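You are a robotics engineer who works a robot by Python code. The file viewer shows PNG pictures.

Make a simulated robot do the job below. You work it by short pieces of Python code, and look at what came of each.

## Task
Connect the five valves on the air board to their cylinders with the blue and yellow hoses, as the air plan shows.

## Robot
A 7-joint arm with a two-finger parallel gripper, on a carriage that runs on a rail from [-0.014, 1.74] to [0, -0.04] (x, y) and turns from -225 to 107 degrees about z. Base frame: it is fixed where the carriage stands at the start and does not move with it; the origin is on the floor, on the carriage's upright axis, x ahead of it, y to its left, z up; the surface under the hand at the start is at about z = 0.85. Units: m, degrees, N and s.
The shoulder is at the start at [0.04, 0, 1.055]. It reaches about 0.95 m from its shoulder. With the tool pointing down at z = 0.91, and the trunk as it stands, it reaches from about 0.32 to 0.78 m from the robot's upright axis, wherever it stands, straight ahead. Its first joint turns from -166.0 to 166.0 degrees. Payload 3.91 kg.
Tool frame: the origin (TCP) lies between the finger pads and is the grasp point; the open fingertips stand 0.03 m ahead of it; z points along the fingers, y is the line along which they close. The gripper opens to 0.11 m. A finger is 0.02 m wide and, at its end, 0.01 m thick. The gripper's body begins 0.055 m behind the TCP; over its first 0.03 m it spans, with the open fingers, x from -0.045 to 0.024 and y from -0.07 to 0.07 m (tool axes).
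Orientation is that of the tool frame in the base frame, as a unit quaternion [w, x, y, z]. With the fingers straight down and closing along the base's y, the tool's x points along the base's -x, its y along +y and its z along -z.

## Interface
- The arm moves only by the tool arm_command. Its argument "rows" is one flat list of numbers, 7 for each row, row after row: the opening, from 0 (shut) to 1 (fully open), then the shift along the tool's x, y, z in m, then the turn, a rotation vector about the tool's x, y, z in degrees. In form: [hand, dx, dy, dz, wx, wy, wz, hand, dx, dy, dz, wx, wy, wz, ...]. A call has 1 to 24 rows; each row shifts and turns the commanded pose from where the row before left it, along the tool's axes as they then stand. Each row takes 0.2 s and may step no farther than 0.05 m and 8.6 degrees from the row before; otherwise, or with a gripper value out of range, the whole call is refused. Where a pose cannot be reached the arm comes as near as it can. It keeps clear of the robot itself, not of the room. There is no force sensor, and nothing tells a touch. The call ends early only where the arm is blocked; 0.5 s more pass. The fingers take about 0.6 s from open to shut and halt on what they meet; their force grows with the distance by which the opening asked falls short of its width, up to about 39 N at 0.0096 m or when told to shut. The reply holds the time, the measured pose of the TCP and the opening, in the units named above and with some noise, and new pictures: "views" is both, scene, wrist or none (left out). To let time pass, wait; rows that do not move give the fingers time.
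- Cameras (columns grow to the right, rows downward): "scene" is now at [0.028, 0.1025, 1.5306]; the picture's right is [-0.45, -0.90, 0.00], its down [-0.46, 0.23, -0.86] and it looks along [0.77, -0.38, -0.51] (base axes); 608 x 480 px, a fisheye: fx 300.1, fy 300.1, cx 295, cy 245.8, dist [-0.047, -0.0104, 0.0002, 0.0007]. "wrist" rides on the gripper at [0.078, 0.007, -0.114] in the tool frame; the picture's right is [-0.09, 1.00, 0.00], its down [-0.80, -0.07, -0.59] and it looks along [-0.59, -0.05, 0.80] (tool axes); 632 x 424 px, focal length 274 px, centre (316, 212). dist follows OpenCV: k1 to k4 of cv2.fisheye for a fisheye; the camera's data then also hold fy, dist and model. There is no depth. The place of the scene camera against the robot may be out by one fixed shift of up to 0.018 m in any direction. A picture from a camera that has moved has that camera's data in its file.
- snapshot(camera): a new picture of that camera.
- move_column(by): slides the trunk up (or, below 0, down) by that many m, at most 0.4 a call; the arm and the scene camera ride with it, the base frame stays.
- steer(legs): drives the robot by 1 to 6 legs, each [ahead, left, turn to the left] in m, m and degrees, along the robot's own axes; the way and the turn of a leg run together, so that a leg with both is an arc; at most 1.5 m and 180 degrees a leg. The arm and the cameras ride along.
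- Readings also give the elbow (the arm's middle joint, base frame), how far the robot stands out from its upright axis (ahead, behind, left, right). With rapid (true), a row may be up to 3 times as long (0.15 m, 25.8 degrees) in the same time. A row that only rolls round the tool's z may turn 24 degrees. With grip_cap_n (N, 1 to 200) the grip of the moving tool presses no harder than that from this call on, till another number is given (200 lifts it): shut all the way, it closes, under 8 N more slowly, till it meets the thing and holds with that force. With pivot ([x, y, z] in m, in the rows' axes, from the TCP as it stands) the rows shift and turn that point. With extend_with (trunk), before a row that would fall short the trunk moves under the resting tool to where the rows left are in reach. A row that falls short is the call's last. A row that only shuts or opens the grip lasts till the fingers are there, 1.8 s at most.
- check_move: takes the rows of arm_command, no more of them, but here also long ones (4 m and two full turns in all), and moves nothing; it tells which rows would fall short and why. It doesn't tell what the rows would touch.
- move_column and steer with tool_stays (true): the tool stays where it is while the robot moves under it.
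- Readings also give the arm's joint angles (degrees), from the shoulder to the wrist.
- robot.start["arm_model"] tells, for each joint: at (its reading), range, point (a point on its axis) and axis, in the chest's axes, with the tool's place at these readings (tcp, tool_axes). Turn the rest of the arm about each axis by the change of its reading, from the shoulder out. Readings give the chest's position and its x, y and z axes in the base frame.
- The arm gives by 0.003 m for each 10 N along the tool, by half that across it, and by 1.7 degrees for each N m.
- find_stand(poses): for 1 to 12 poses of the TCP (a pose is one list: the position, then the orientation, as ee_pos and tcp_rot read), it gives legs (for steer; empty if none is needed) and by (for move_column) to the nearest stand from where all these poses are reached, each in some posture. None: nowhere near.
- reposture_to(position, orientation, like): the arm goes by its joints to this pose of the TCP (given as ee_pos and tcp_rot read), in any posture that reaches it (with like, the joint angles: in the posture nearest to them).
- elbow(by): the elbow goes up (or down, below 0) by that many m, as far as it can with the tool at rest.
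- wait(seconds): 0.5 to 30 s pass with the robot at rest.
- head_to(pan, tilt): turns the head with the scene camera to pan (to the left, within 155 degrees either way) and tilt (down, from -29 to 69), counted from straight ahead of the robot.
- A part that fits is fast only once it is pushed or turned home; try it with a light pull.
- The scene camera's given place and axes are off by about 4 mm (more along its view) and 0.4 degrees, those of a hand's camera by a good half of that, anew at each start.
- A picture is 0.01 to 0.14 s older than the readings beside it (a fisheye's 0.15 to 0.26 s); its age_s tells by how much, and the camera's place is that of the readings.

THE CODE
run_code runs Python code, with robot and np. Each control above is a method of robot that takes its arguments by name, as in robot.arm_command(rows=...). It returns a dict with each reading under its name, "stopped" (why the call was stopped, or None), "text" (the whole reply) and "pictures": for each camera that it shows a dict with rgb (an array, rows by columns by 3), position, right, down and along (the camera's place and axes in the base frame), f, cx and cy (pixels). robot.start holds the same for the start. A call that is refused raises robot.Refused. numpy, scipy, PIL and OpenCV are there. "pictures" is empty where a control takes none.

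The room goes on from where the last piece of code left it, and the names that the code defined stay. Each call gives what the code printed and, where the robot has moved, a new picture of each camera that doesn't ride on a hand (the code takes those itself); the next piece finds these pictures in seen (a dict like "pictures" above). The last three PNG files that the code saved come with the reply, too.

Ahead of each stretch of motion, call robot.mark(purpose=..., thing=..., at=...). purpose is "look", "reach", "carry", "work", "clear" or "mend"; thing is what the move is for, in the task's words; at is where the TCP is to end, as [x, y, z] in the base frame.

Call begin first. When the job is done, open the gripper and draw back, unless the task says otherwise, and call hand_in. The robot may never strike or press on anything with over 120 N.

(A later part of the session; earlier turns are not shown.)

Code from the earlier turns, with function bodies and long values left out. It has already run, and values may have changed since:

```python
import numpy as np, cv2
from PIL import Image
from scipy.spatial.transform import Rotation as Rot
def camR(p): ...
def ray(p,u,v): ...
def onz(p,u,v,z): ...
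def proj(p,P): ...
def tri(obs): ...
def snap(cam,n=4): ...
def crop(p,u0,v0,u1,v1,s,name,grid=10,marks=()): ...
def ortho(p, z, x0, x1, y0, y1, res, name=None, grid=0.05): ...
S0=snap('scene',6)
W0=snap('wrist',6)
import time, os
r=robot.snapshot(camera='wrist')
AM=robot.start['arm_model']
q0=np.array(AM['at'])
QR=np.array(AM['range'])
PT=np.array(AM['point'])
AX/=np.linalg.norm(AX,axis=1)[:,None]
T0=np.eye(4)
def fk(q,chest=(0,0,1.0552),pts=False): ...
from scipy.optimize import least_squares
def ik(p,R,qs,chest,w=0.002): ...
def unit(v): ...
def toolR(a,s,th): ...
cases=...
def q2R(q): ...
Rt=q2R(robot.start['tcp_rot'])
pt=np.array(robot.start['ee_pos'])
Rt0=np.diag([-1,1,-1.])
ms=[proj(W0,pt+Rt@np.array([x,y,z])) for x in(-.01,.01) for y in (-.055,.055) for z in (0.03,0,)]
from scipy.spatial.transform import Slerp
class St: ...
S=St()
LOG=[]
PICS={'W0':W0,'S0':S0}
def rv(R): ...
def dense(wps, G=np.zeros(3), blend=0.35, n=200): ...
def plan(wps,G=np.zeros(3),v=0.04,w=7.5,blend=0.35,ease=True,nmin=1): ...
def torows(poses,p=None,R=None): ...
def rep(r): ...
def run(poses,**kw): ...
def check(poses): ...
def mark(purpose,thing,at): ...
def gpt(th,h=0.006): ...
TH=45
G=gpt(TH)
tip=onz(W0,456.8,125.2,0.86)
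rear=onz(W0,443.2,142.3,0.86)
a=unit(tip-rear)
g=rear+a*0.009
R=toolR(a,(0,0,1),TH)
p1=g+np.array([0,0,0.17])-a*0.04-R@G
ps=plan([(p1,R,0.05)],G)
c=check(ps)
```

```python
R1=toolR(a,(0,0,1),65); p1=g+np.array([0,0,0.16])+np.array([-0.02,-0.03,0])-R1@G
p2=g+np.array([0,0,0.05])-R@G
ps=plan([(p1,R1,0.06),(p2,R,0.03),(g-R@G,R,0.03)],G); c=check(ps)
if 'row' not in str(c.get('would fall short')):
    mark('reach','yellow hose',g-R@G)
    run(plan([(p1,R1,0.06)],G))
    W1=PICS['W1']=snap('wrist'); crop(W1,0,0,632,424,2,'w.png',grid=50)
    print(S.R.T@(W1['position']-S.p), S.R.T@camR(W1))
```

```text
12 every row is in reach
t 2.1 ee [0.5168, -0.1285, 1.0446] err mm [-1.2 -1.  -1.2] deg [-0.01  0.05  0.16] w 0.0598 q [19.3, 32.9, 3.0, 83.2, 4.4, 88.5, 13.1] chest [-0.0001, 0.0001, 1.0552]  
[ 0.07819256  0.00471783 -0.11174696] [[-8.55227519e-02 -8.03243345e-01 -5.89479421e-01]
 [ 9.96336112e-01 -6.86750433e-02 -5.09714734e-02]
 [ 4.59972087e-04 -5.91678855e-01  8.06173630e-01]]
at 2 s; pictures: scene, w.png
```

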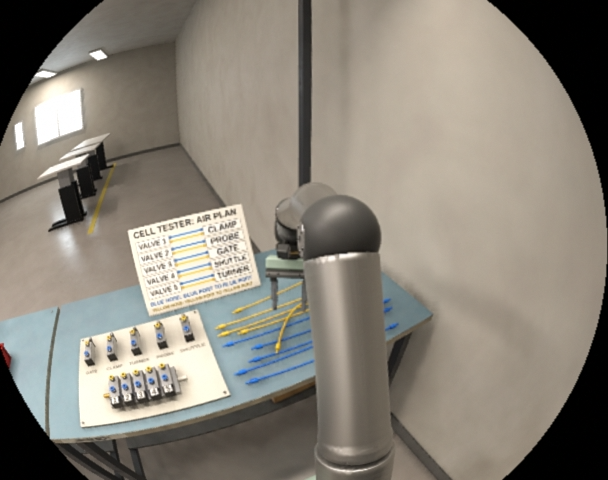

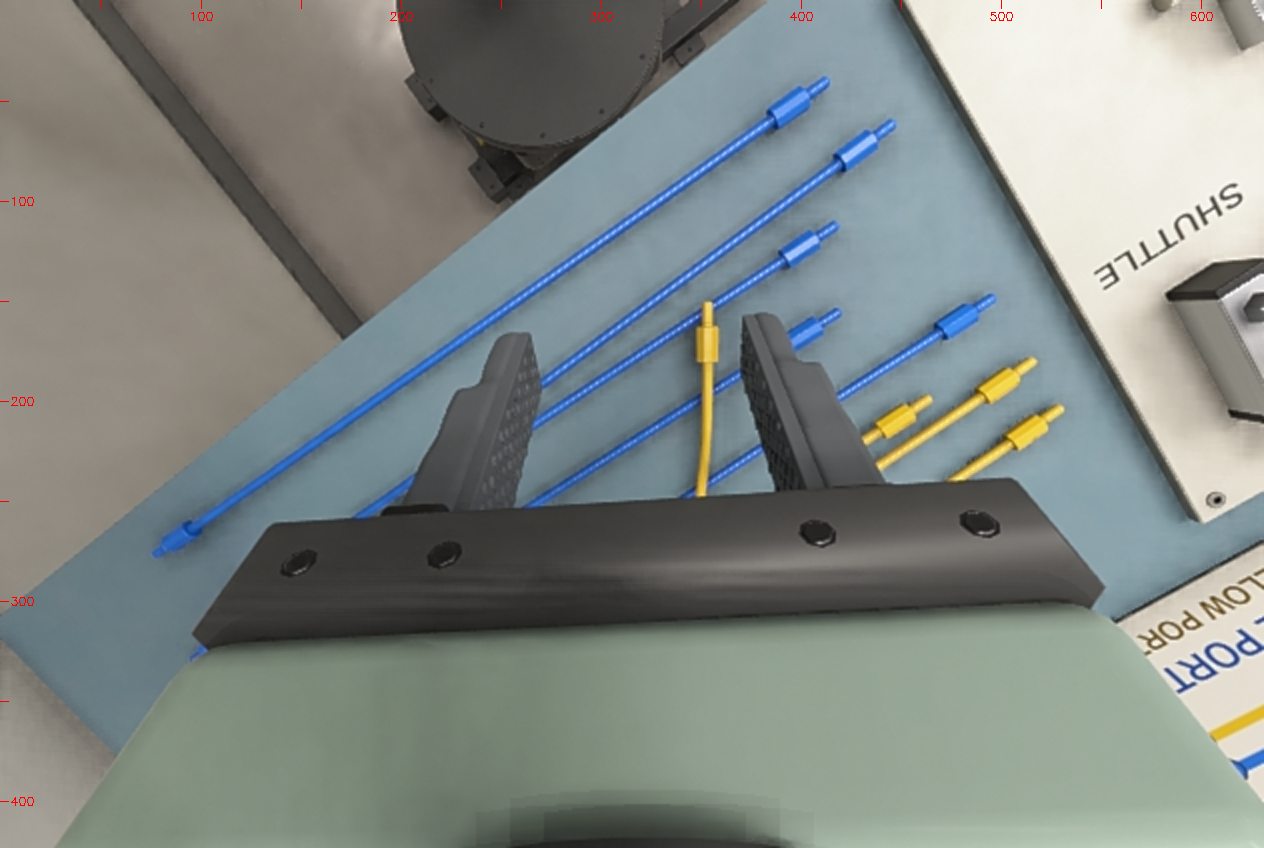

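```python
crop(W1,330,25,460,195,8,'a.png'); crop(W1,420,135,540,235,10,'b.png')
ortho(W1,0.8565,0.42,0.72,-0.2,0.12,0.0003,'o.png',grid=0.02)
```

```text
at 2 s; pictures: a.png, b.png, o.png
```

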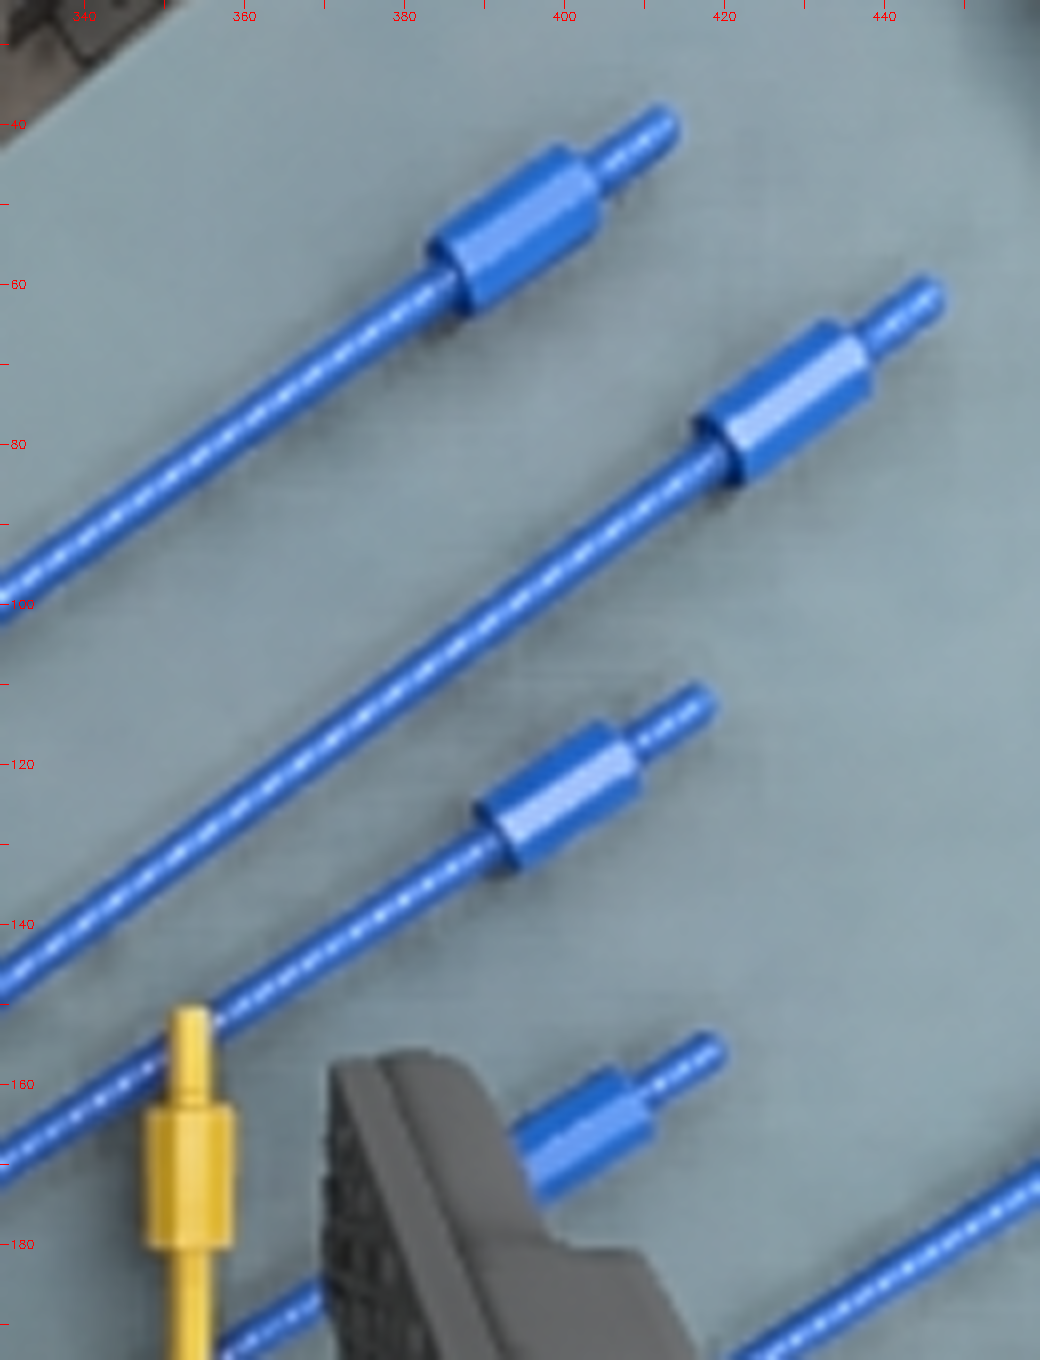

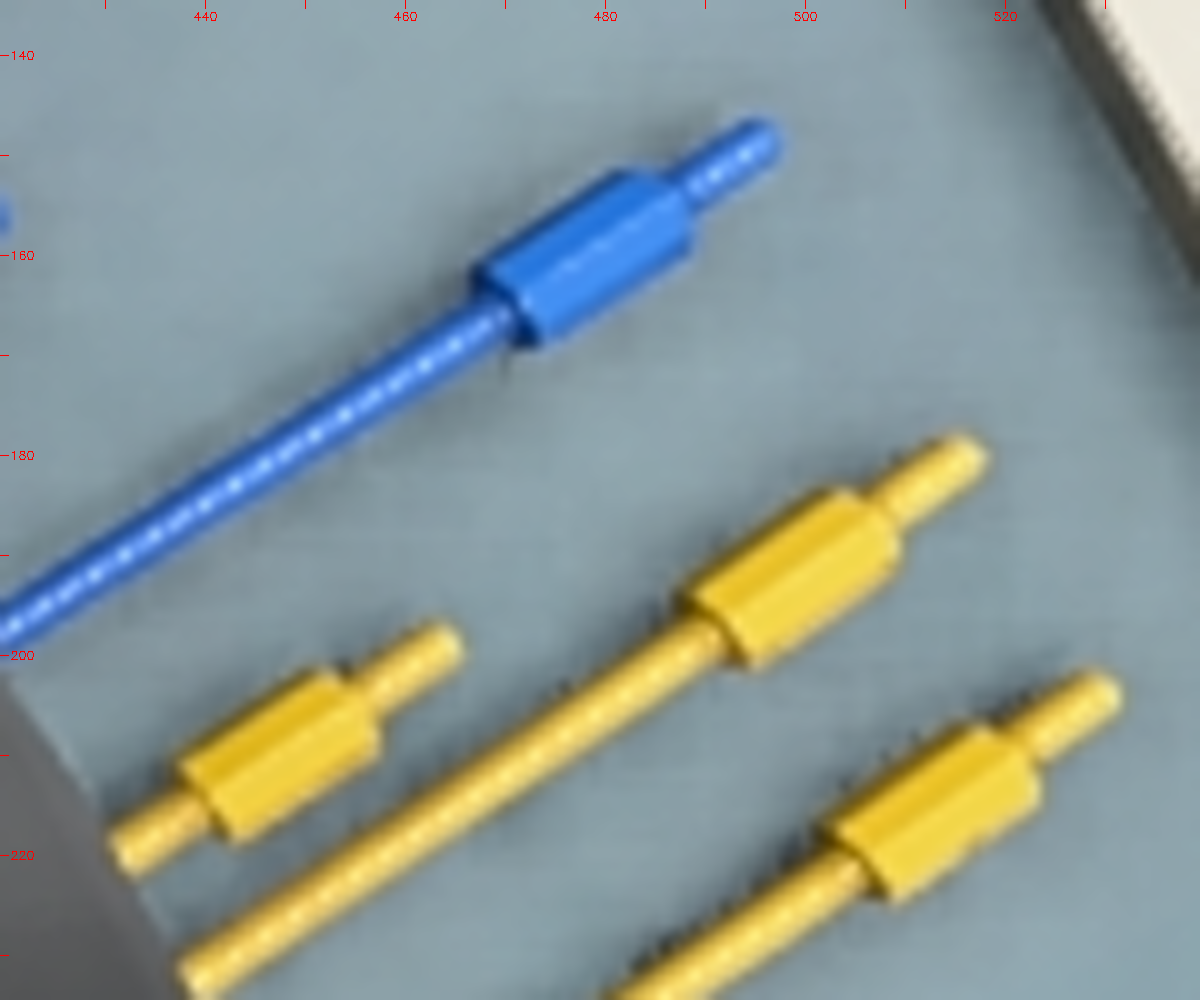

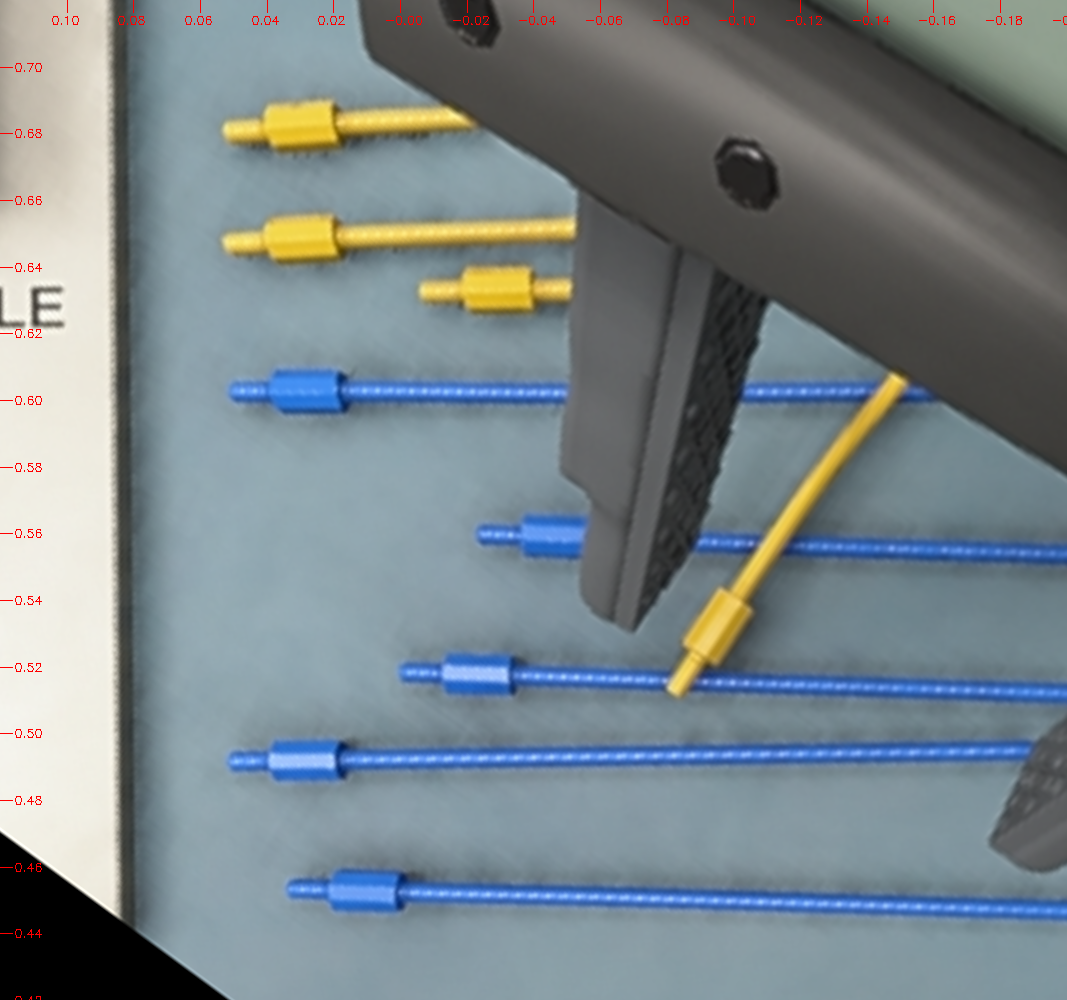

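```python
LT,RT,LS,RS=0.013,0.003,0.020,0.0063
def chroma(rgb,col):
    f=rgb.astype(np.float32); r,g_,b=f[...,0],f[...,1],f[...,2]
    if col=='y': return ((r+g_)/2-b)
    return (b-r)
def softmask(rgb,col):
    c=chroma(rgb,col)
    lo,hi=(15,75) if col=='y' else (55,115)
    return np.clip((c-lo)/(hi-lo),0,1)
def basis(a):
    e=np.array([0,0,1.]) if abs(a[2])<0.9 else np.array([1.,0,0]); u=unit(np.cross(a,e)); return u,np.cross(a,u)
ANG=np.linspace(0,2*np.pi,16,endpoint=False)
def cylpts(A,B,r,r2=None):
    u,v=basis(unit(B-A)); c=np.outer(np.cos(ANG),u)+np.outer(np.sin(ANG),v); return np.r_[A+r*c,B+(r if r2 is None else r2)*c]
from scipy.spatial import ConvexHull
def sdpoly(uv,pix):
    eq=ConvexHull(uv).equations; return (pix@eq[:,:2].T+eq[:,2]).max(1)
def plugsd(p,F,a,pix,hose=0.02,dims=None):
    lt,rt,ls,rs=dims or (LT,RT,LS,RS)
    return np.minimum(sdpoly(proj(p,cylpts(F-a*(ls+hose),F+a*lt,rt)),pix),sdpoly(proj(p,cylpts(F-a*ls,F,rs)),pix))
def roi(p,F,a,m=4):
    uv=proj(p,cylpts(F-a*(LS+0.008),F+a*(LT+0.002),RS)); lo=np.floor(uv.min(0)-m).astype(int); hi=np.ceil(uv.max(0)+m).astype(int)
    H,W=p['rgb'].shape[:2]
    U,V=np.meshgrid(np.arange(max(lo[0],0),min(hi[0],W)),np.arange(max(lo[1],0),min(hi[1],H))); pix=np.c_[U.ravel(),V.ravel()]
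    return pix[sdpoly(uv,pix)<m]
def fitplug(views,F,a,col,z=None,flat=False,dims=None,iters=2,prior=None,fixa=False):
    F=np.array(F,float); a=unit(a)
    for it in range(iters):
        data=[]
        for p in views:
            pix=roi(p,F,a,5 if it==0 else 3)
            if 'occ' in p: pix=pix[~p['occ'][pix[:,1],pix[:,0]]]
            data.append((p,pix.astype(float),softmask(p['rgb'],col)[pix[:,1],pix[:,0]]))
        u,v=basis(a)
        def un(x): return F+x[:3]*1e-3,unit(a+(x[3]*u+x[4]*v)*0.02)
        def f(x):
            F1,a1=un(x); sg=1.0 if it==0 and iters>1 else 0.35
            r=[1/(1+np.exp(np.clip((plugsd(p,F1,a1,pix,dims=dims)-x[5+i])/sg,-30,30)))-m for i,(p,pix,m) in enumerate(data)]
            r.append(0.02*x[:5]); r.append(0.5*x[5:])
            if z is not None: r.append([(F1[2]-z)*2e4])
            if flat: r.append([a1[2]*500])
            if fixa: r.append(x[3:5]*30)
            if prior: r.append(prior(F1,a1))
            return np.concatenate(r)
        s=least_squares(f,np.zeros(5+len(views)),diff_step=None,x_scale=1.0,loss='soft_l1',f_scale=0.5); F,a=un(s.x)
    return F,a,dict(rms=round(float(np.sqrt(np.mean(s.fun**2))),3),grow=s.x[5:].round(2))
def drawplug(p,F,a,s=8,name=None,m=14):
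    uv=proj(p,cylpts(F-a*(LS+0.008),F+a*LT,RS)); c=uv.mean(0).round().astype(int); h=int(np.ptp(uv,axis=0).max()/2+m)
    u0,v0=max(c[0]-h,0),max(c[1]-h,0); im=crop(p,u0,v0,u0+2*h,v0+2*h,s,None)
    for pts in (cylpts(F,F+a*LT,RT),cylpts(F-a*LS,F,RS)):
        q=proj(p,pts); q=q[ConvexHull(q).vertices]; cv2.polylines(im,[((q-[u0,v0]+0.5)*s).round().astype(np.int32)],True,(255,0,255),1)
    if name: Image.fromarray(im).save(name)
    return im
def tile(ims,name,cols=None):
    cols=cols or len(ims); h=max(i.shape[0] for i in ims); w=max(i.shape[1] for i in ims); rows=-(-len(ims)//cols)
    o=np.zeros((h*rows,w*cols,3),np.uint8)
    for k,i in enumerate(ims): o[k//cols*h:k//cols*h+i.shape[0],k%cols*w:k%cols*w+i.shape[1]]=i
    Image.fromarray(o).save(name)
ini={'B1':((.453,.021),'b'),'B2':((.4915,.039),'b'),'B3':((.518,-.013),'b'),'B5':((.603,.038),'b'),'Y3':((.648,.04),'y'),'Y4':((.6815,.04),'y')}
PL={}
for k,((x,y),col) in ini.items():
    F0,a0,i0=fitplug([W0],(x+.003,y+.004,.856),(0,1,0),col,z=.856,flat=True)
    F1,a1,i1=fitplug([W1],(x,y,.856),(0,1,0),col,z=.856,flat=True)
    X,res=tri([(W0,*proj(W0,F0)),(W1,*proj(W1,F1))]); PL[k]=(F0,F1,a1)
    print(k,F0.round(4),F1.round(4),a1.round(3),i1,'tri',X.round(4),res)
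F0,a0,i0=fitplug([W0],tip-a*LT,a,'y',z=.86,flat=True); F1,a1,i1=fitplug([W1],tip-a*LT,a,'y',z=.86,flat=True)
print(F0,F1,a0,a1,tri([(W0,*proj(W0,F0)),(W1,*proj(W1,F1))]))
tile([drawplug(W1,F1,a1),drawplug(W1,*PL['B1'][1:]),drawplug(W1,*PL['Y3'][1:])],'a.png')
```

```text
B1 [0.4528 0.0211 0.856 ] [0.453  0.0202 0.856 ] [ 0.029  1.    -0.   ] {'rms': 0.08, 'grow': array([-0.14])} tri [0.4529 0.0203 0.8565] [array([-0.29,  0.14]), array([ 0.15, -0.39])]
B2 [0.4917 0.0396 0.856 ] [0.4918 0.0379 0.856 ] [-0.014  1.    -0.   ] {'rms': 0.119, 'grow': array([-0.19])} tri [0.4915 0.0377 0.8576] [array([-0.49,  0.23]), array([ 0.3 , -0.67])]
B3 [ 0.5183 -0.0123  0.856 ] [ 0.5182 -0.0133  0.856 ] [0.03 1.   0.  ] {'rms': 0.11, 'grow': array([-0.22])} tri [ 0.5179 -0.0135  0.8575] [array([-0.16,  0.11]), array([ 0.07, -0.24])]
B5 [0.6033 0.0393 0.856 ] [0.6029 0.0377 0.856 ] [-0.004  1.    -0.   ] {'rms': 0.086, 'grow': array([-0.15])} tri [0.6015 0.0363 0.8596] [array([-0.23,  0.16]), array([ 0.11, -0.38])]
Y3 [0.6484 0.0402 0.856 ] [0.648  0.0389 0.856 ] [-0.057  0.998 -0.   ] {'rms': 0.087, 'grow': array([0.01])} tri [0.6461 0.0373 0.8597] [array([-0.09,  0.08]), array([ 0.03, -0.19])]
Y4 [0.6821 0.0407 0.856 ] [0.6816 0.0389 0.856 ] [-0.075  0.997 -0.   ] {'rms': 0.088, 'grow': array([0.05])} tri [0.6784 0.0366 0.8612] [array([-0.11,  0.13]), array([-0.01, -0.27])]
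[ 0.52394028 -0.08924168  0.86000001] [ 0.52337212 -0.0896884   0.86000002] [-8.33447093e-01  5.52599261e-01  4.52650118e-06] [-8.33066241e-01  5.53173244e-01 -5.99001571e-07] (array([ 0.52333076, -0.08982635,  0.86134317]), [array([ 0.04, -0.03]), array([-0.01,  0.07])])
at 2 s; pictures: a.png
```

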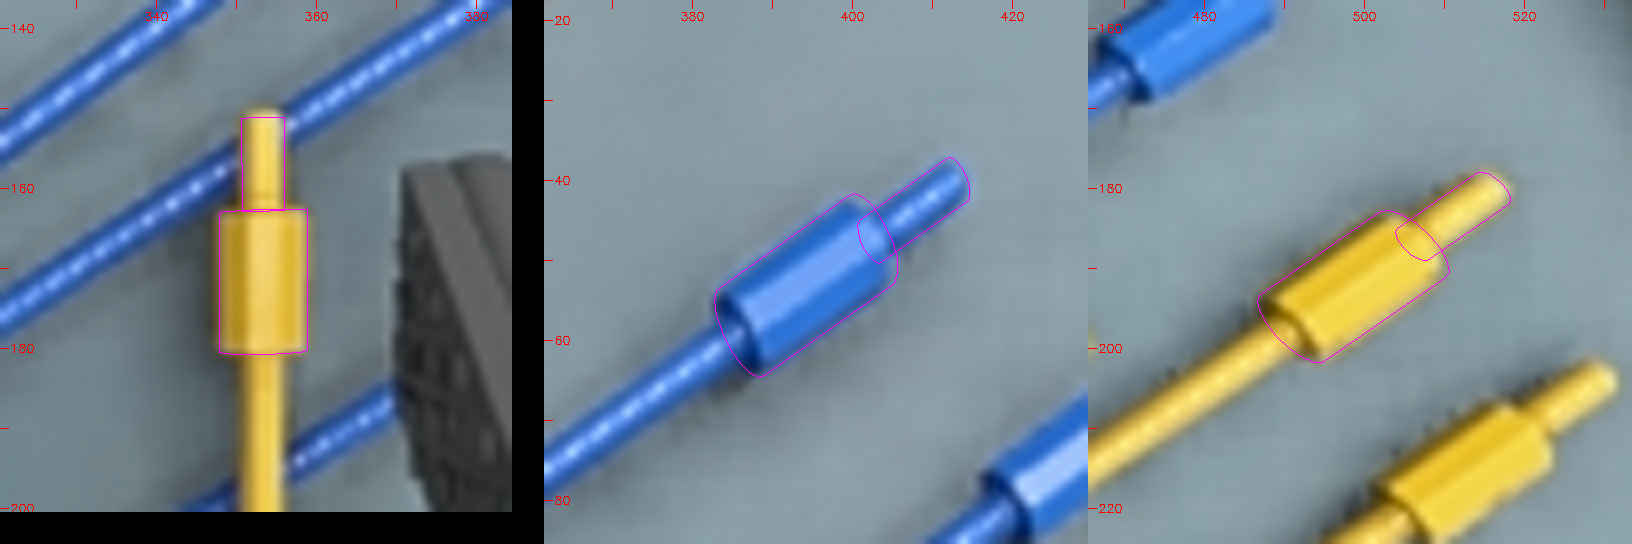

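```python
HE=[]
def wsnap(name,n=4):
    p=snap('wrist',n); r=S.last; p['ee']=np.array(r['ee_pos']); p['eR']=q2R(r['tcp_rot']); p['cmd']=(S.p.copy(),S.R.copy()); p['width']=r['width']; p['q']=r['joint angles']
    PICS[name]=p; HE.append(p); return p
W0['ee']=np.array(robot.start['ee_pos']); W0['eR']=q2R(robot.start['tcp_rot']); W0['width']=0.11; W0['cmd']=(np.array([0.4146,-0.3093,1.2028]),np.diag([-1,1,-1.]))
W1['ee']=np.array(S.last['ee_pos']); W1['eR']=q2R(S.last['tcp_rot']); W1['width']=0.06; W1['cmd']=(S.p.copy(),S.R.copy()); HE+=[W0,W1]
a=unit(a1); F=np.array([0.5233,-0.0897,0.861]); g=F-a*0.0125; R=toolR(a,(0,0,1),TH)
mark('reach','yellow hose',g-R@G)
run(plan([(g+[0,0,0.04]-R@G,R,0.028)],G))
W2=wsnap('W2'); crop(W2,0,0,632,424,2,'w.png',grid=50)
for p in HE: print((p['eR'].T@(p['position']-p['ee'])*1000).round(1),(p['cmd'][1].T@(p['position']-p['cmd'][0])*1000).round(1),np.degrees(rv(p['eR'].T@camR(p))).round(2),np.degrees(rv(p['cmd'][1].T@camR(p))).round(2))
F2,a2,i2=fitplug([W2],F,a,'y',z=.861,flat=True); print(F2,a2,i2)
drawplug(W2,F2,a2,name='a.png',m=30)
```

```text
t 3.6 ee [0.5451, -0.1038, 0.9212] err mm [-0.4  0.6 -2.1] deg [ 0.12 -0.1  -0.06] w 0.0278 q [18.7, 55.4, 4.2, 69.2, 9.8, 98.5, 16.2] chest [-0.0, 0.0002, 1.0552]  
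[  79.     5.8 -114.5] [  78.5    5.5 -113.5] [-27.53 -30.    91.36] [-27.6  -30.13  91.45]
[  78.3    6.2 -113. ] [  78.2    4.7 -111.7] [-27.54 -29.95  91.55] [-27.46 -29.96  91.39]
[  78.3    4.9 -112.9] [  77.3    4.8 -110.9] [-27.4  -30.2   91.44] [-27.54 -30.07  91.42]
[ 0.5227812  -0.09101446  0.86099956] [-8.32978754e-01  5.53304975e-01  8.10029543e-07] {'rms': 0.081, 'grow': array([-0.15])}
at 4 s; pictures: scene, w.png, a.png
```

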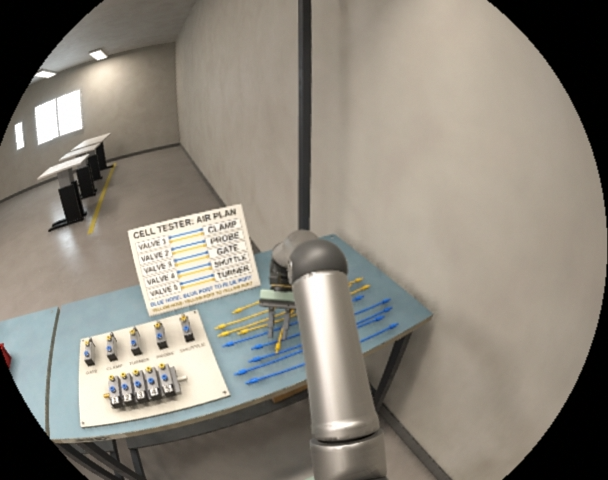

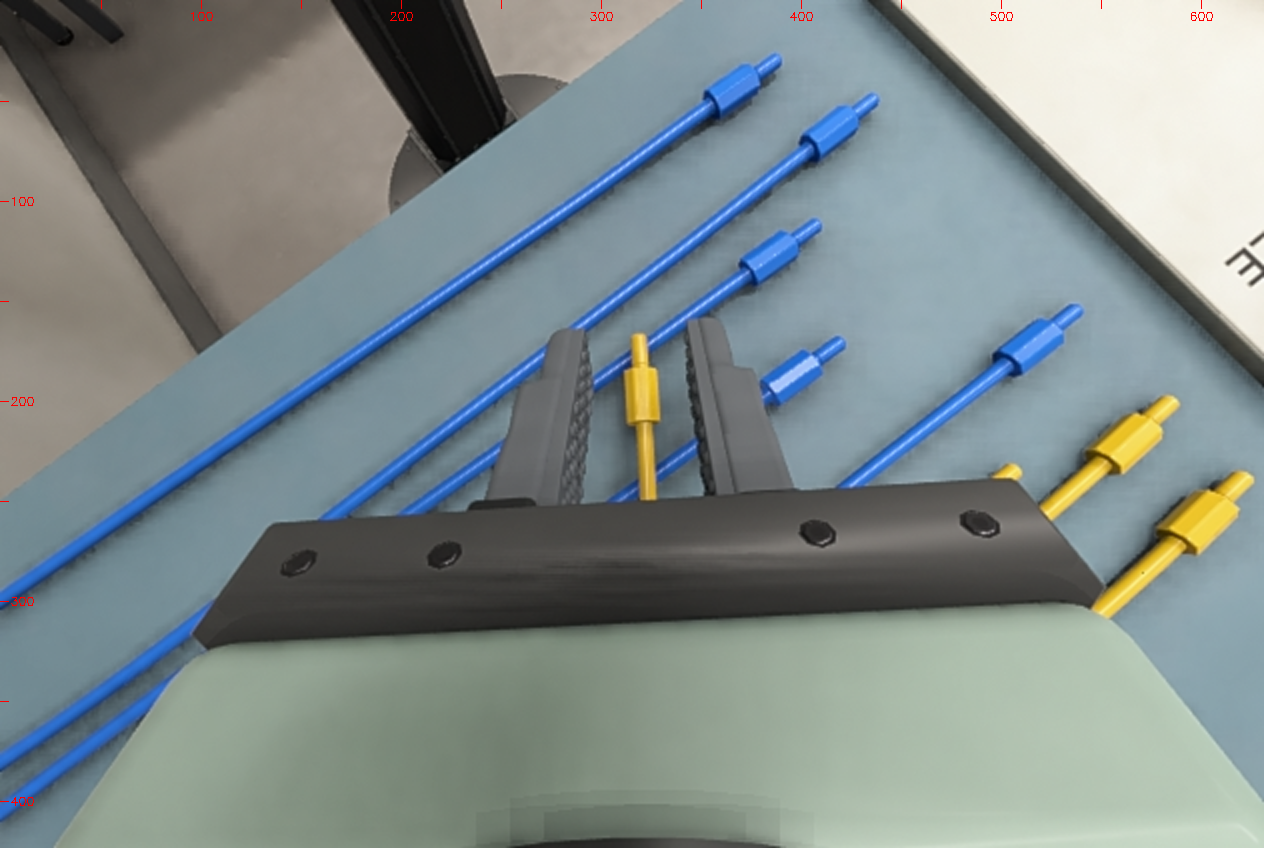

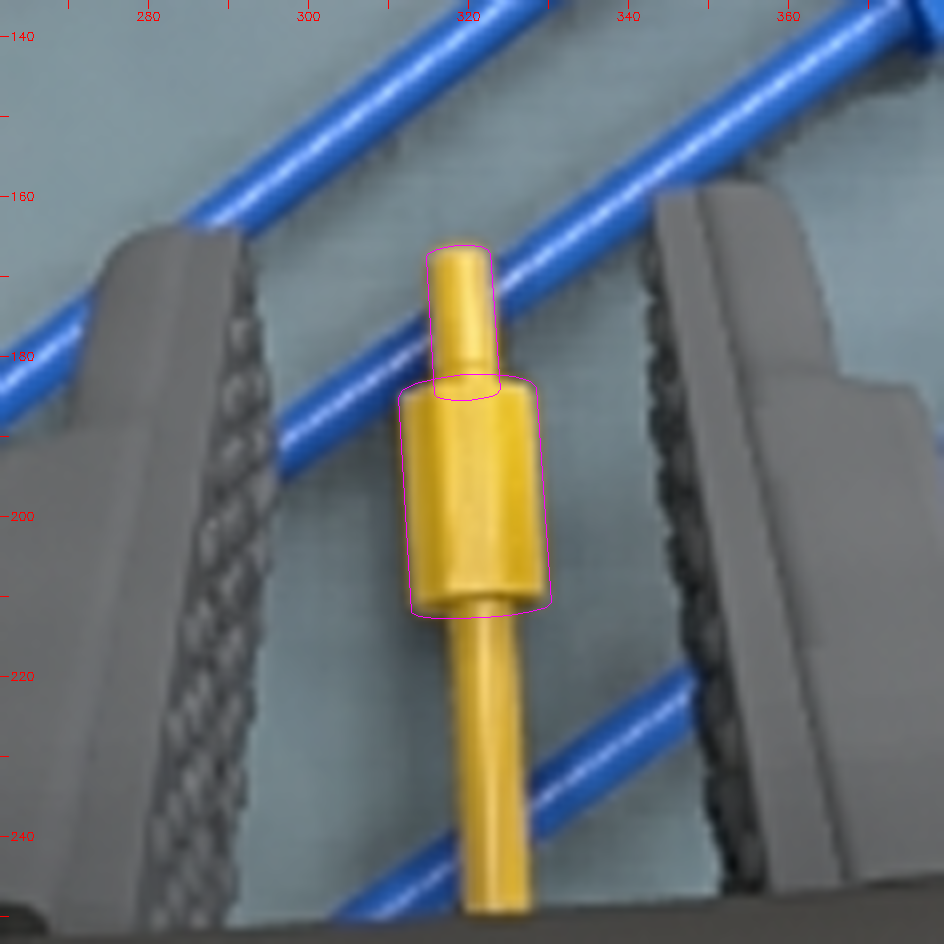

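```python
OBS={}  # feature -> list of (view name,u,v)
for k,(F0_,F1_,a_) in PL.items():
    col=k[0].lower(); OBS[k]=[]
    for nm in ('W0','W1','W2'):
        p=PICS[nm]; Fi,ai,ii=fitplug([p],F1_,a_,col,z=.856,flat=True); c=Fi-ai*0.005
        OBS[k].append((nm,*proj(p,c))); print(k,nm,Fi.round(4),ii)
OBS['Yb']=[]
for nm in ('W0','W1','W2'):
    p=PICS[nm]; Fi,ai,ii=fitplug([p],F2,a2,'y',z=.861,flat=True); OBS['Yb'].append((nm,*proj(p,Fi-ai*0.005)))
def corr(p,x):
    q=dict(p); R_=camR(p); q['position']=np.array(p['position'])+R_@x[:3]*1e-3; R2=R_@Rot.from_rotvec(np.radians(x[3:6])).as_matrix()
    q['right'],q['down'],q['along']=R2.T; return q
def ba(OBS,flatset=(),sig=0.15):
    ks=list(OBS); X0=np.array([tri([(PICS[n],u,v) for n,u,v in OBS[k]])[0] for k in ks]); names=sorted({o[0] for k in ks for o in OBS[k]})
    def f(x):
        C={n:corr(PICS[n],x[:6]) for n in names}; X=X0+x[6:].reshape(-1,3)*1e-3
        r=[(proj(C[n],X[i])-[u,v])/sig for i,k in enumerate(ks) for n,u,v in OBS[k]]
        r.append(x[:3]/2.5); r.append(x[3:6]/0.3)
        for fs in flatset:
            zz=np.array([X[ks.index(k),2] for k in fs]); r.append((zz-zz.mean())/0.0003)
        return np.concatenate(r)
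    s=least_squares(f,np.zeros(6+3*len(ks)),loss='soft_l1'); cov=np.linalg.inv(s.jac.T@s.jac)
    print('corr',s.x[:6].round(2),'sd',np.sqrt(np.diag(cov)[:6]).round(2),'rms',np.sqrt(np.mean(s.fun**2))*sig)
    return s.x[:6],dict(zip(ks,X0+s.x[6:].reshape(-1,3)*1e-3))
XC,X=ba(OBS,[list(PL)])
for k in X: print(k,X[k].round(4))
# fingers relative to corrected camera
CRt=Rot.from_matrix(np.array([p['eR'].T@camR(p) for p in HE])).mean().as_matrix(); CPt=np.mean([p['eR'].T@(p['position']-p['ee']) for p in HE],0)
def toolpose(p):
    R_=camR(p)@CRt.T; return np.array(p['position'])-R_@CPt,R_
tp,tR=toolpose(W0); Wc=corr(W0,XC)
print(np.round([proj(Wc,tp+tR@np.array([x,y,.03])) for x in(.01,-.01) for y in (-.055,.055)],1),'seen (222,169.3) (415.7,153.6) (230.7,196.5) (411.8,183.3)')
```

```text
B1 W0 [0.4528 0.0211 0.856 ] {'rms': 0.104, 'grow': array([-0.08])}
B1 W1 [0.453  0.0202 0.856 ] {'rms': 0.08, 'grow': array([-0.14])}
B1 W2 [0.4524 0.0185 0.856 ] {'rms': 0.114, 'grow': array([-0.46])}
B2 W0 [0.4917 0.0396 0.856 ] {'rms': 0.094, 'grow': array([-0.16])}
B2 W1 [0.4918 0.0379 0.856 ] {'rms': 0.119, 'grow': array([-0.19])}
B2 W2 [0.4909 0.0359 0.856 ] {'rms': 0.116, 'grow': array([-0.35])}
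B3 W0 [ 0.5183 -0.0124  0.856 ] {'rms': 0.092, 'grow': array([-0.08])}
B3 W1 [ 0.5182 -0.0133  0.856 ] {'rms': 0.11, 'grow': array([-0.22])}
B3 W2 [ 0.5171 -0.015   0.856 ] {'rms': 0.092, 'grow': array([-0.29])}
B5 W0 [0.6033 0.0393 0.856 ] {'rms': 0.087, 'grow': array([-0.13])}
B5 W1 [0.6029 0.0377 0.856 ] {'rms': 0.086, 'grow': array([-0.15])}
B5 W2 [0.6014 0.0353 0.856 ] {'rms': 0.131, 'grow': array([-0.25])}
Y3 W0 [0.6484 0.0402 0.856 ] {'rms': 0.091, 'grow': array([-0.01])}
Y3 W1 [0.648  0.0389 0.856 ] {'rms': 0.087, 'grow': array([0.01])}
Y3 W2 [0.6462 0.0367 0.856 ] {'rms': 0.108, 'grow': array([-0.17])}
Y4 W0 [0.682  0.0407 0.856 ] {'rms': 0.189, 'grow': array([-0.21])}
Y4 W1 [0.6816 0.0389 0.856 ] {'rms': 0.088, 'grow': array([0.05])}
Y4 W2 [0.6796 0.0367 0.856 ] {'rms': 0.104, 'grow': array([-0.1])}
corr [10.    0.19 -8.49 -0.49 -1.07  0.06] sd [2.   1.29 1.12 0.16 0.16 0.25] rms 0.19389567241538813
B1 [0.4562 0.0194 0.8575]
B2 [0.4958 0.0371 0.8573]
B3 [ 0.5221 -0.0144  0.8573]
B5 [0.6083 0.0364 0.8572]
Y3 [0.6539 0.0374 0.8575]
Y4 [0.6878 0.0373 0.8575]
Yb [ 0.5318 -0.0895  0.8609]
[[216.5 167.5]
 [398.2 152.2]
 [226.  194.7]
 [395.6 181.6]] seen (222,169.3) (415.7,153.6) (230.7,196.5) (411.8,183.3)
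at 4 s; pictures: none, as the robot has not moved
```

```python
from scipy.ndimage import map_coordinates
def edgeline(p,A,B,n=30,half=4,ch=None):
    im=p['rgb'].astype(float); im=im.mean(2) if ch is None else ch(im)
    A=np.array(A,float);B=np.array(B,float); d=unit(B-A); nn=np.array([-d[1],d[0]]); out=[]
    for t in np.linspace(0,1,n):
        c=A+(B-A)*t; ss=np.arange(-half,half+.01,0.25)
        pr=np.mean([map_coordinates(im,[(c+d*k)[1]+ss*nn[1],(c+d*k)[0]+ss*nn[0]],order=3) for k in (-2,-1,0,1,2)],0)
        gr=np.abs(np.gradient(pr)); i=gr.argmax(); w_=np.clip(gr-0.5*gr[i],0,None)*(np.abs(ss-ss[i])<1.6); out.append((t,(w_*ss).sum()/w_.sum()))
    out=np.array(out); return out,np.polyfit(out[:,0]-.5,out[:,1],2)
o,c=edgeline(W0,(135,86),(625,32),ch=lambda im:im[...,2]-im[...,0]); print(o[:,1].round(1),c)
o,c=edgeline(W1,(5,303),(375,4),ch=lambda im:im[...,2]-im[...,0]); print(o[:,1].round(1),c)
o,c=edgeline(W2,(10,243),(335,4),ch=lambda im:im[...,2]-im[...,0]); print(o[:,1].round(1),c)
FING=[((.01,-.055,.03),(222,169.3)),((.01,.055,.03),(415.7,153.6)),((-.01,-.055,.03),(230.7,196.5)),((-.01,.055,.03),(411.8,183.3))]
def ba2(OBS,flatset=(),sig=0.15,sf=1e-5,sk=1e-5,sv=1e-3):
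    ks=list(OBS); X0=np.array([tri([(PICS[n],u,v) for n,u,v in OBS[k]])[0] for k in ks]); names=sorted({o[0] for k in ks for o in OBS[k]}); nv=len(names)
    def pj(C,X,x):
        uv=(proj(C,X)-[316,212])/274; return uv*(1+x[6]*.01+x[7]*.01*(uv@uv))*274+[316,212]
    def f(x):
        C={n:corr(PICS[n],x[:6]+x[8+6*i:14+6*i]) for i,n in enumerate(names)}; X=X0+x[8+6*nv:].reshape(-1,3)*1e-3
        r=[(pj(C[n],X[i],x)-[u,v])/sig for i,k in enumerate(ks) for n,u,v in OBS[k]]
        r+=[x[:3]/2.5,x[3:6]/0.3,[x[6]/sf,x[7]/sk],(x[8:8+6*nv].reshape(-1,6)/[sv,sv,sv,sv*.2,sv*.2,sv*.2]).ravel()]
        for fs in flatset:
            zz=np.array([X[ks.index(k),2] for k in fs]); r.append((zz-zz.mean())/0.0003)
        return np.concatenate(r)
    s=least_squares(f,np.zeros(8+6*nv+3*len(ks)),x_scale='jac'); print('corr',s.x[:8].round(2),'cost',round(2*s.cost,1),'views',s.x[8:8+6*nv].reshape(-1,6).round(2).tolist() if sv>.01 else '')
    X=dict(zip(ks,X0+s.x[8+6*nv:].reshape(-1,3)*1e-3)); print({k:v.round(4).tolist() for k,v in X.items()})
ba2(OBS,[list(PL)]); ba2(OBS,[list(PL)],sf=2); ba2(OBS,[list(PL)],sk=3); ba2(OBS,[list(PL)],sf=2,sk=3); ba2(OBS,[list(PL)],sv=0.7)
```

```text
[-1.2 -1.2 -1.2 -1.1 -1.1 -1.1 -1.  -1.1 -1.  -1.  -0.9 -1.  -1.  -1.
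 -0.9 -0.8 -0.9 -0.9 -0.9 -0.8 -0.7 -0.7 -0.7 -0.7 -0.7 -0.6 -0.6 -0.6
 -0.5 -0.6] [ 0.16215932  0.64792564 -0.90186092]
[0.  0.1 0.2 0.2 0.3 0.4 0.5 0.6 0.7 0.7 0.8 0.8 0.8 0.8 0.8 1.1 1.2 1.2
 1.3 1.3 1.3 1.1 1.2 1.4 1.6 1.7 1.8 2.1 2.  2.2] [0.50129783 1.91673691 0.96383236]
[-0.7 -0.7 -0.7 -0.6 -0.6 -0.6 -0.5 -0.5 -0.7 -0.7 -0.5 -0.4 -0.5 -0.4
 -0.4 -0.3 -0.3 -0.4 -0.3 -0.6 -0.7 -0.7 -0.6 -0.2 -0.2  0.1  0.1  0.2
  0.2  0.2] [ 1.13129886  0.72630346 -0.49886055]
corr [ 8.48  0.12 -8.24 -0.55 -0.95 -0.13 -0.   -0.  ] cost 86.3 views 
{'B1': [0.4554, 0.0182, 0.8575], 'B2': [0.4949, 0.036, 0.8573], 'B3': [0.5214, -0.0155, 0.8574], 'B5': [0.6074, 0.0357, 0.8572], 'Y3': [0.6531, 0.037, 0.8575], 'Y4': [0.687, 0.037, 0.8575], 'Yb': [0.5314, -0.0905, 0.8613]}
corr [ 8.18  0.04 -7.95 -0.6  -0.99 -0.2  -0.33 -0.  ] cost 85.3 views 
{'B1': [0.4549, 0.0178, 0.8574], 'B2': [0.4945, 0.0357, 0.8572], 'B3': [0.521, -0.0157, 0.8573], 'B5': [0.6071, 0.0356, 0.8572], 'Y3': [0.6529, 0.0369, 0.8574], 'Y4': [0.6869, 0.0371, 0.8575], 'Yb': [0.5311, -0.0909, 0.8613]}
corr [ 8.21  0.07 -7.66 -0.49 -0.95 -0.07 -0.   -0.24] cost 84.1 views 
{'B1': [0.4551, 0.0183, 0.8573], 'B2': [0.4946, 0.0361, 0.8571], 'B3': [0.5211, -0.0156, 0.8572], 'B5': [0.607, 0.0356, 0.857], 'Y3': [0.6528, 0.0368, 0.8573], 'Y4': [0.6868, 0.0369, 0.8574], 'Yb': [0.5309, -0.0906, 0.8611]}
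corr [ 5.2  -0.69 -3.55 -0.54 -1.24 -0.32 -2.21 -1.04] cost 69.5 views 
{'B1': [0.4504, 0.0164, 0.8565], 'B2': [0.4903, 0.0346, 0.8562], 'B3': [0.5174, -0.0176, 0.8562], 'B5': [0.604, 0.0345, 0.8561], 'Y3': [0.6503, 0.036, 0.8564], 'Y4': [0.6848, 0.0364, 0.8565], 'Yb': [0.5277, -0.0934, 0.8601]}
corr [ 0.98 -0.39 -1.37 -0.02 -0.16 -0.25 -0.    0.  ] cost 13.9 views [[0.08, -0.18, 0.02, -0.0, -0.03, 0.04], [-0.33, 0.09, -0.07, -0.0, -0.07, -0.06], [0.33, 0.06, -0.06, 0.0, 0.07, -0.03]]
{'B1': [0.4511, 0.0151, 0.8554], 'B2': [0.4902, 0.033, 0.8553], 'B3': [0.5167, -0.0183, 0.8554], 'B5': [0.6017, 0.0331, 0.8552], 'Y3': [0.6471, 0.0345, 0.8554], 'Y4': [0.6809, 0.0347, 0.8554], 'Yb': [0.5268, -0.0927, 0.8592]}
at 4 s; pictures: none, as the robot has not moved
```

```python
tp,tR=toolpose(W0)
def fcam(x): return np.array([proj(W0,tp+tR@(np.array(P)+x*1e-3))-uv for P,uv in FING]).ravel()
s=least_squares(fcam,np.zeros(3)); print('finger offset in virtual tool',s.x.round(2),s.fun.round(2))
FO=np.array([0,s.x[1]*1e-3,0])
def cmd_for(p,tgt_p,tgt_R):
    # command pose that brings the camera-derived tool pose to the target, given the present offset
    ap,aR=toolpose(p); return tgt_p+(p['cmd'][0]-ap), (p['cmd'][1]@aR.T)@tgt_R
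a=a2; g=F2-a*0.0125+[0,0,-0.0005]; R=toolR(a,(0,0,1),TH)
cp,cR=cmd_for(W2,g-R@(G+FO),R); print(cp-S.p)
run(plan([(cp,cR,0.023)],G,v=0.02))
W3=wsnap('W3'); F3,a3,i3=fitplug([W3],F2,a2,'y',z=.861,flat=True); print(F3,a3,i3)
tp,tR=toolpose(W3); print('in tool',tR.T@(F3-tp),tR.T@a3,'corner z',(tp+tR@[-.01,0,.03]))
drawplug(W3,F3,a3,name='a.png',m=25)
```

```text
finger offset in virtual tool [ 0.24  0.14 -1.53] [-0.19 -0.89  0.05 -0.63  0.48  0.88 -0.33  0.76]
[ 0.00054453 -0.00122693 -0.03785182]
t 5.2 ee [0.5452, -0.1058, 0.8844] err mm [-0.8 -0.1 -1. ] deg [ 0.18 -0.13  0.03] w 0.0224 q [18.8, 58.9, 3.9, 68.6, 9.5, 95.9, 15.3] chest [0.0001, 0.0001, 1.0552]  
[ 0.52364071 -0.09047896  0.86099895] [-8.29727237e-01  5.58169070e-01  1.68995431e-05] {'rms': 0.081, 'grow': array([-0.38])}
in tool [0.0025424  0.00143376 0.03686761] [0.70694199 0.00382652 0.70726119] corner z [ 0.53426182 -0.09928765  0.85698266]
at 5 s; pictures: scene, a.png
```

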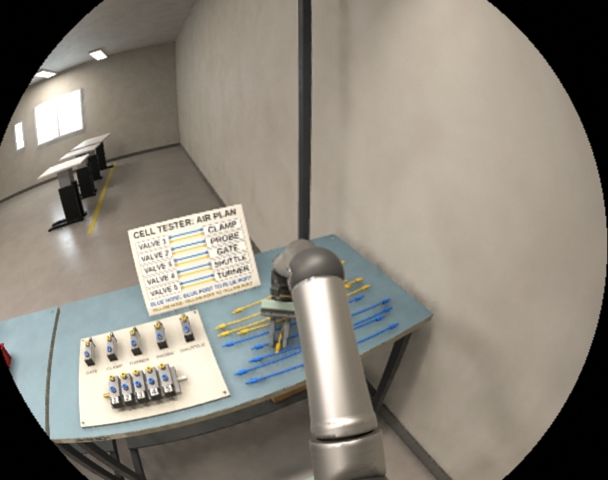

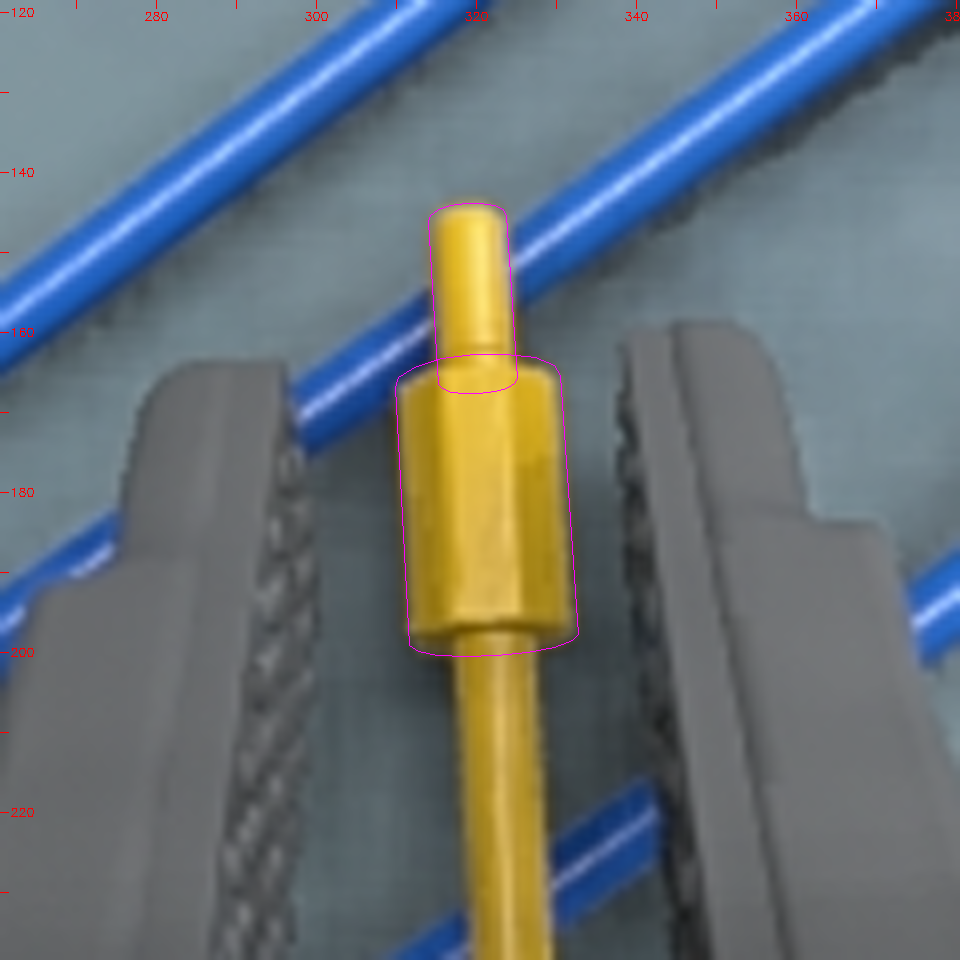

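```python
p=W3; print((p['eR'].T@(p['position']-p['ee'])*1000).round(1),(p['cmd'][1].T@(p['position']-p['cmd'][0])*1000).round(1))
d=np.array([0,0,-0.004])+S.R[:,1]*0.0012+a*0.0005
run([(S.p+d,S.R,0.02),(S.p+d,S.R,0.0)])
W4=wsnap('W4'); F4,a4,i4=fitplug([W4],F3,a3,'y',z=.8605,flat=True); print(F4,a4,i4)
tp,tR=toolpose(W4); print('in tool',tR.T@(F4-tp),tR.T@a4,'corner z',(tp+tR@[-.01,0,.03]))
p=W4; print((p['eR'].T@(p['position']-p['ee'])*1000).round(1),(p['cmd'][1].T@(p['position']-p['cmd'][0])*1000).round(1))
drawplug(W4,F4,a4,name='a.png',m=25)
```

```text
[  78.2    5.3 -115. ] [  77.9    4.3 -113.9]
t 5.9 ee [0.5445, -0.1057, 0.8826] err mm [-1.8 -1.3  1.2] deg [ 0.19 -0.07  0.08] w 0.011 q [18.6, 59.2, 4.0, 68.6, 9.5, 95.5, 15.4] chest [0.0001, -0.0, 1.0552]  
[ 0.52273762 -0.09032154  0.86049905] [-8.28502937e-01  5.59984716e-01  2.80522978e-05] {'rms': 0.102, 'grow': array([-0.69])}
in tool [0.00436992 0.00022544 0.03442629] [0.70722978 0.00942571 0.70692092] corner z [ 0.53369326 -0.09785214  0.85347043]
[  77.6    6.7 -113.2] [  78.9    4.2 -113.6]
at 6 s; pictures: scene, a.png
```

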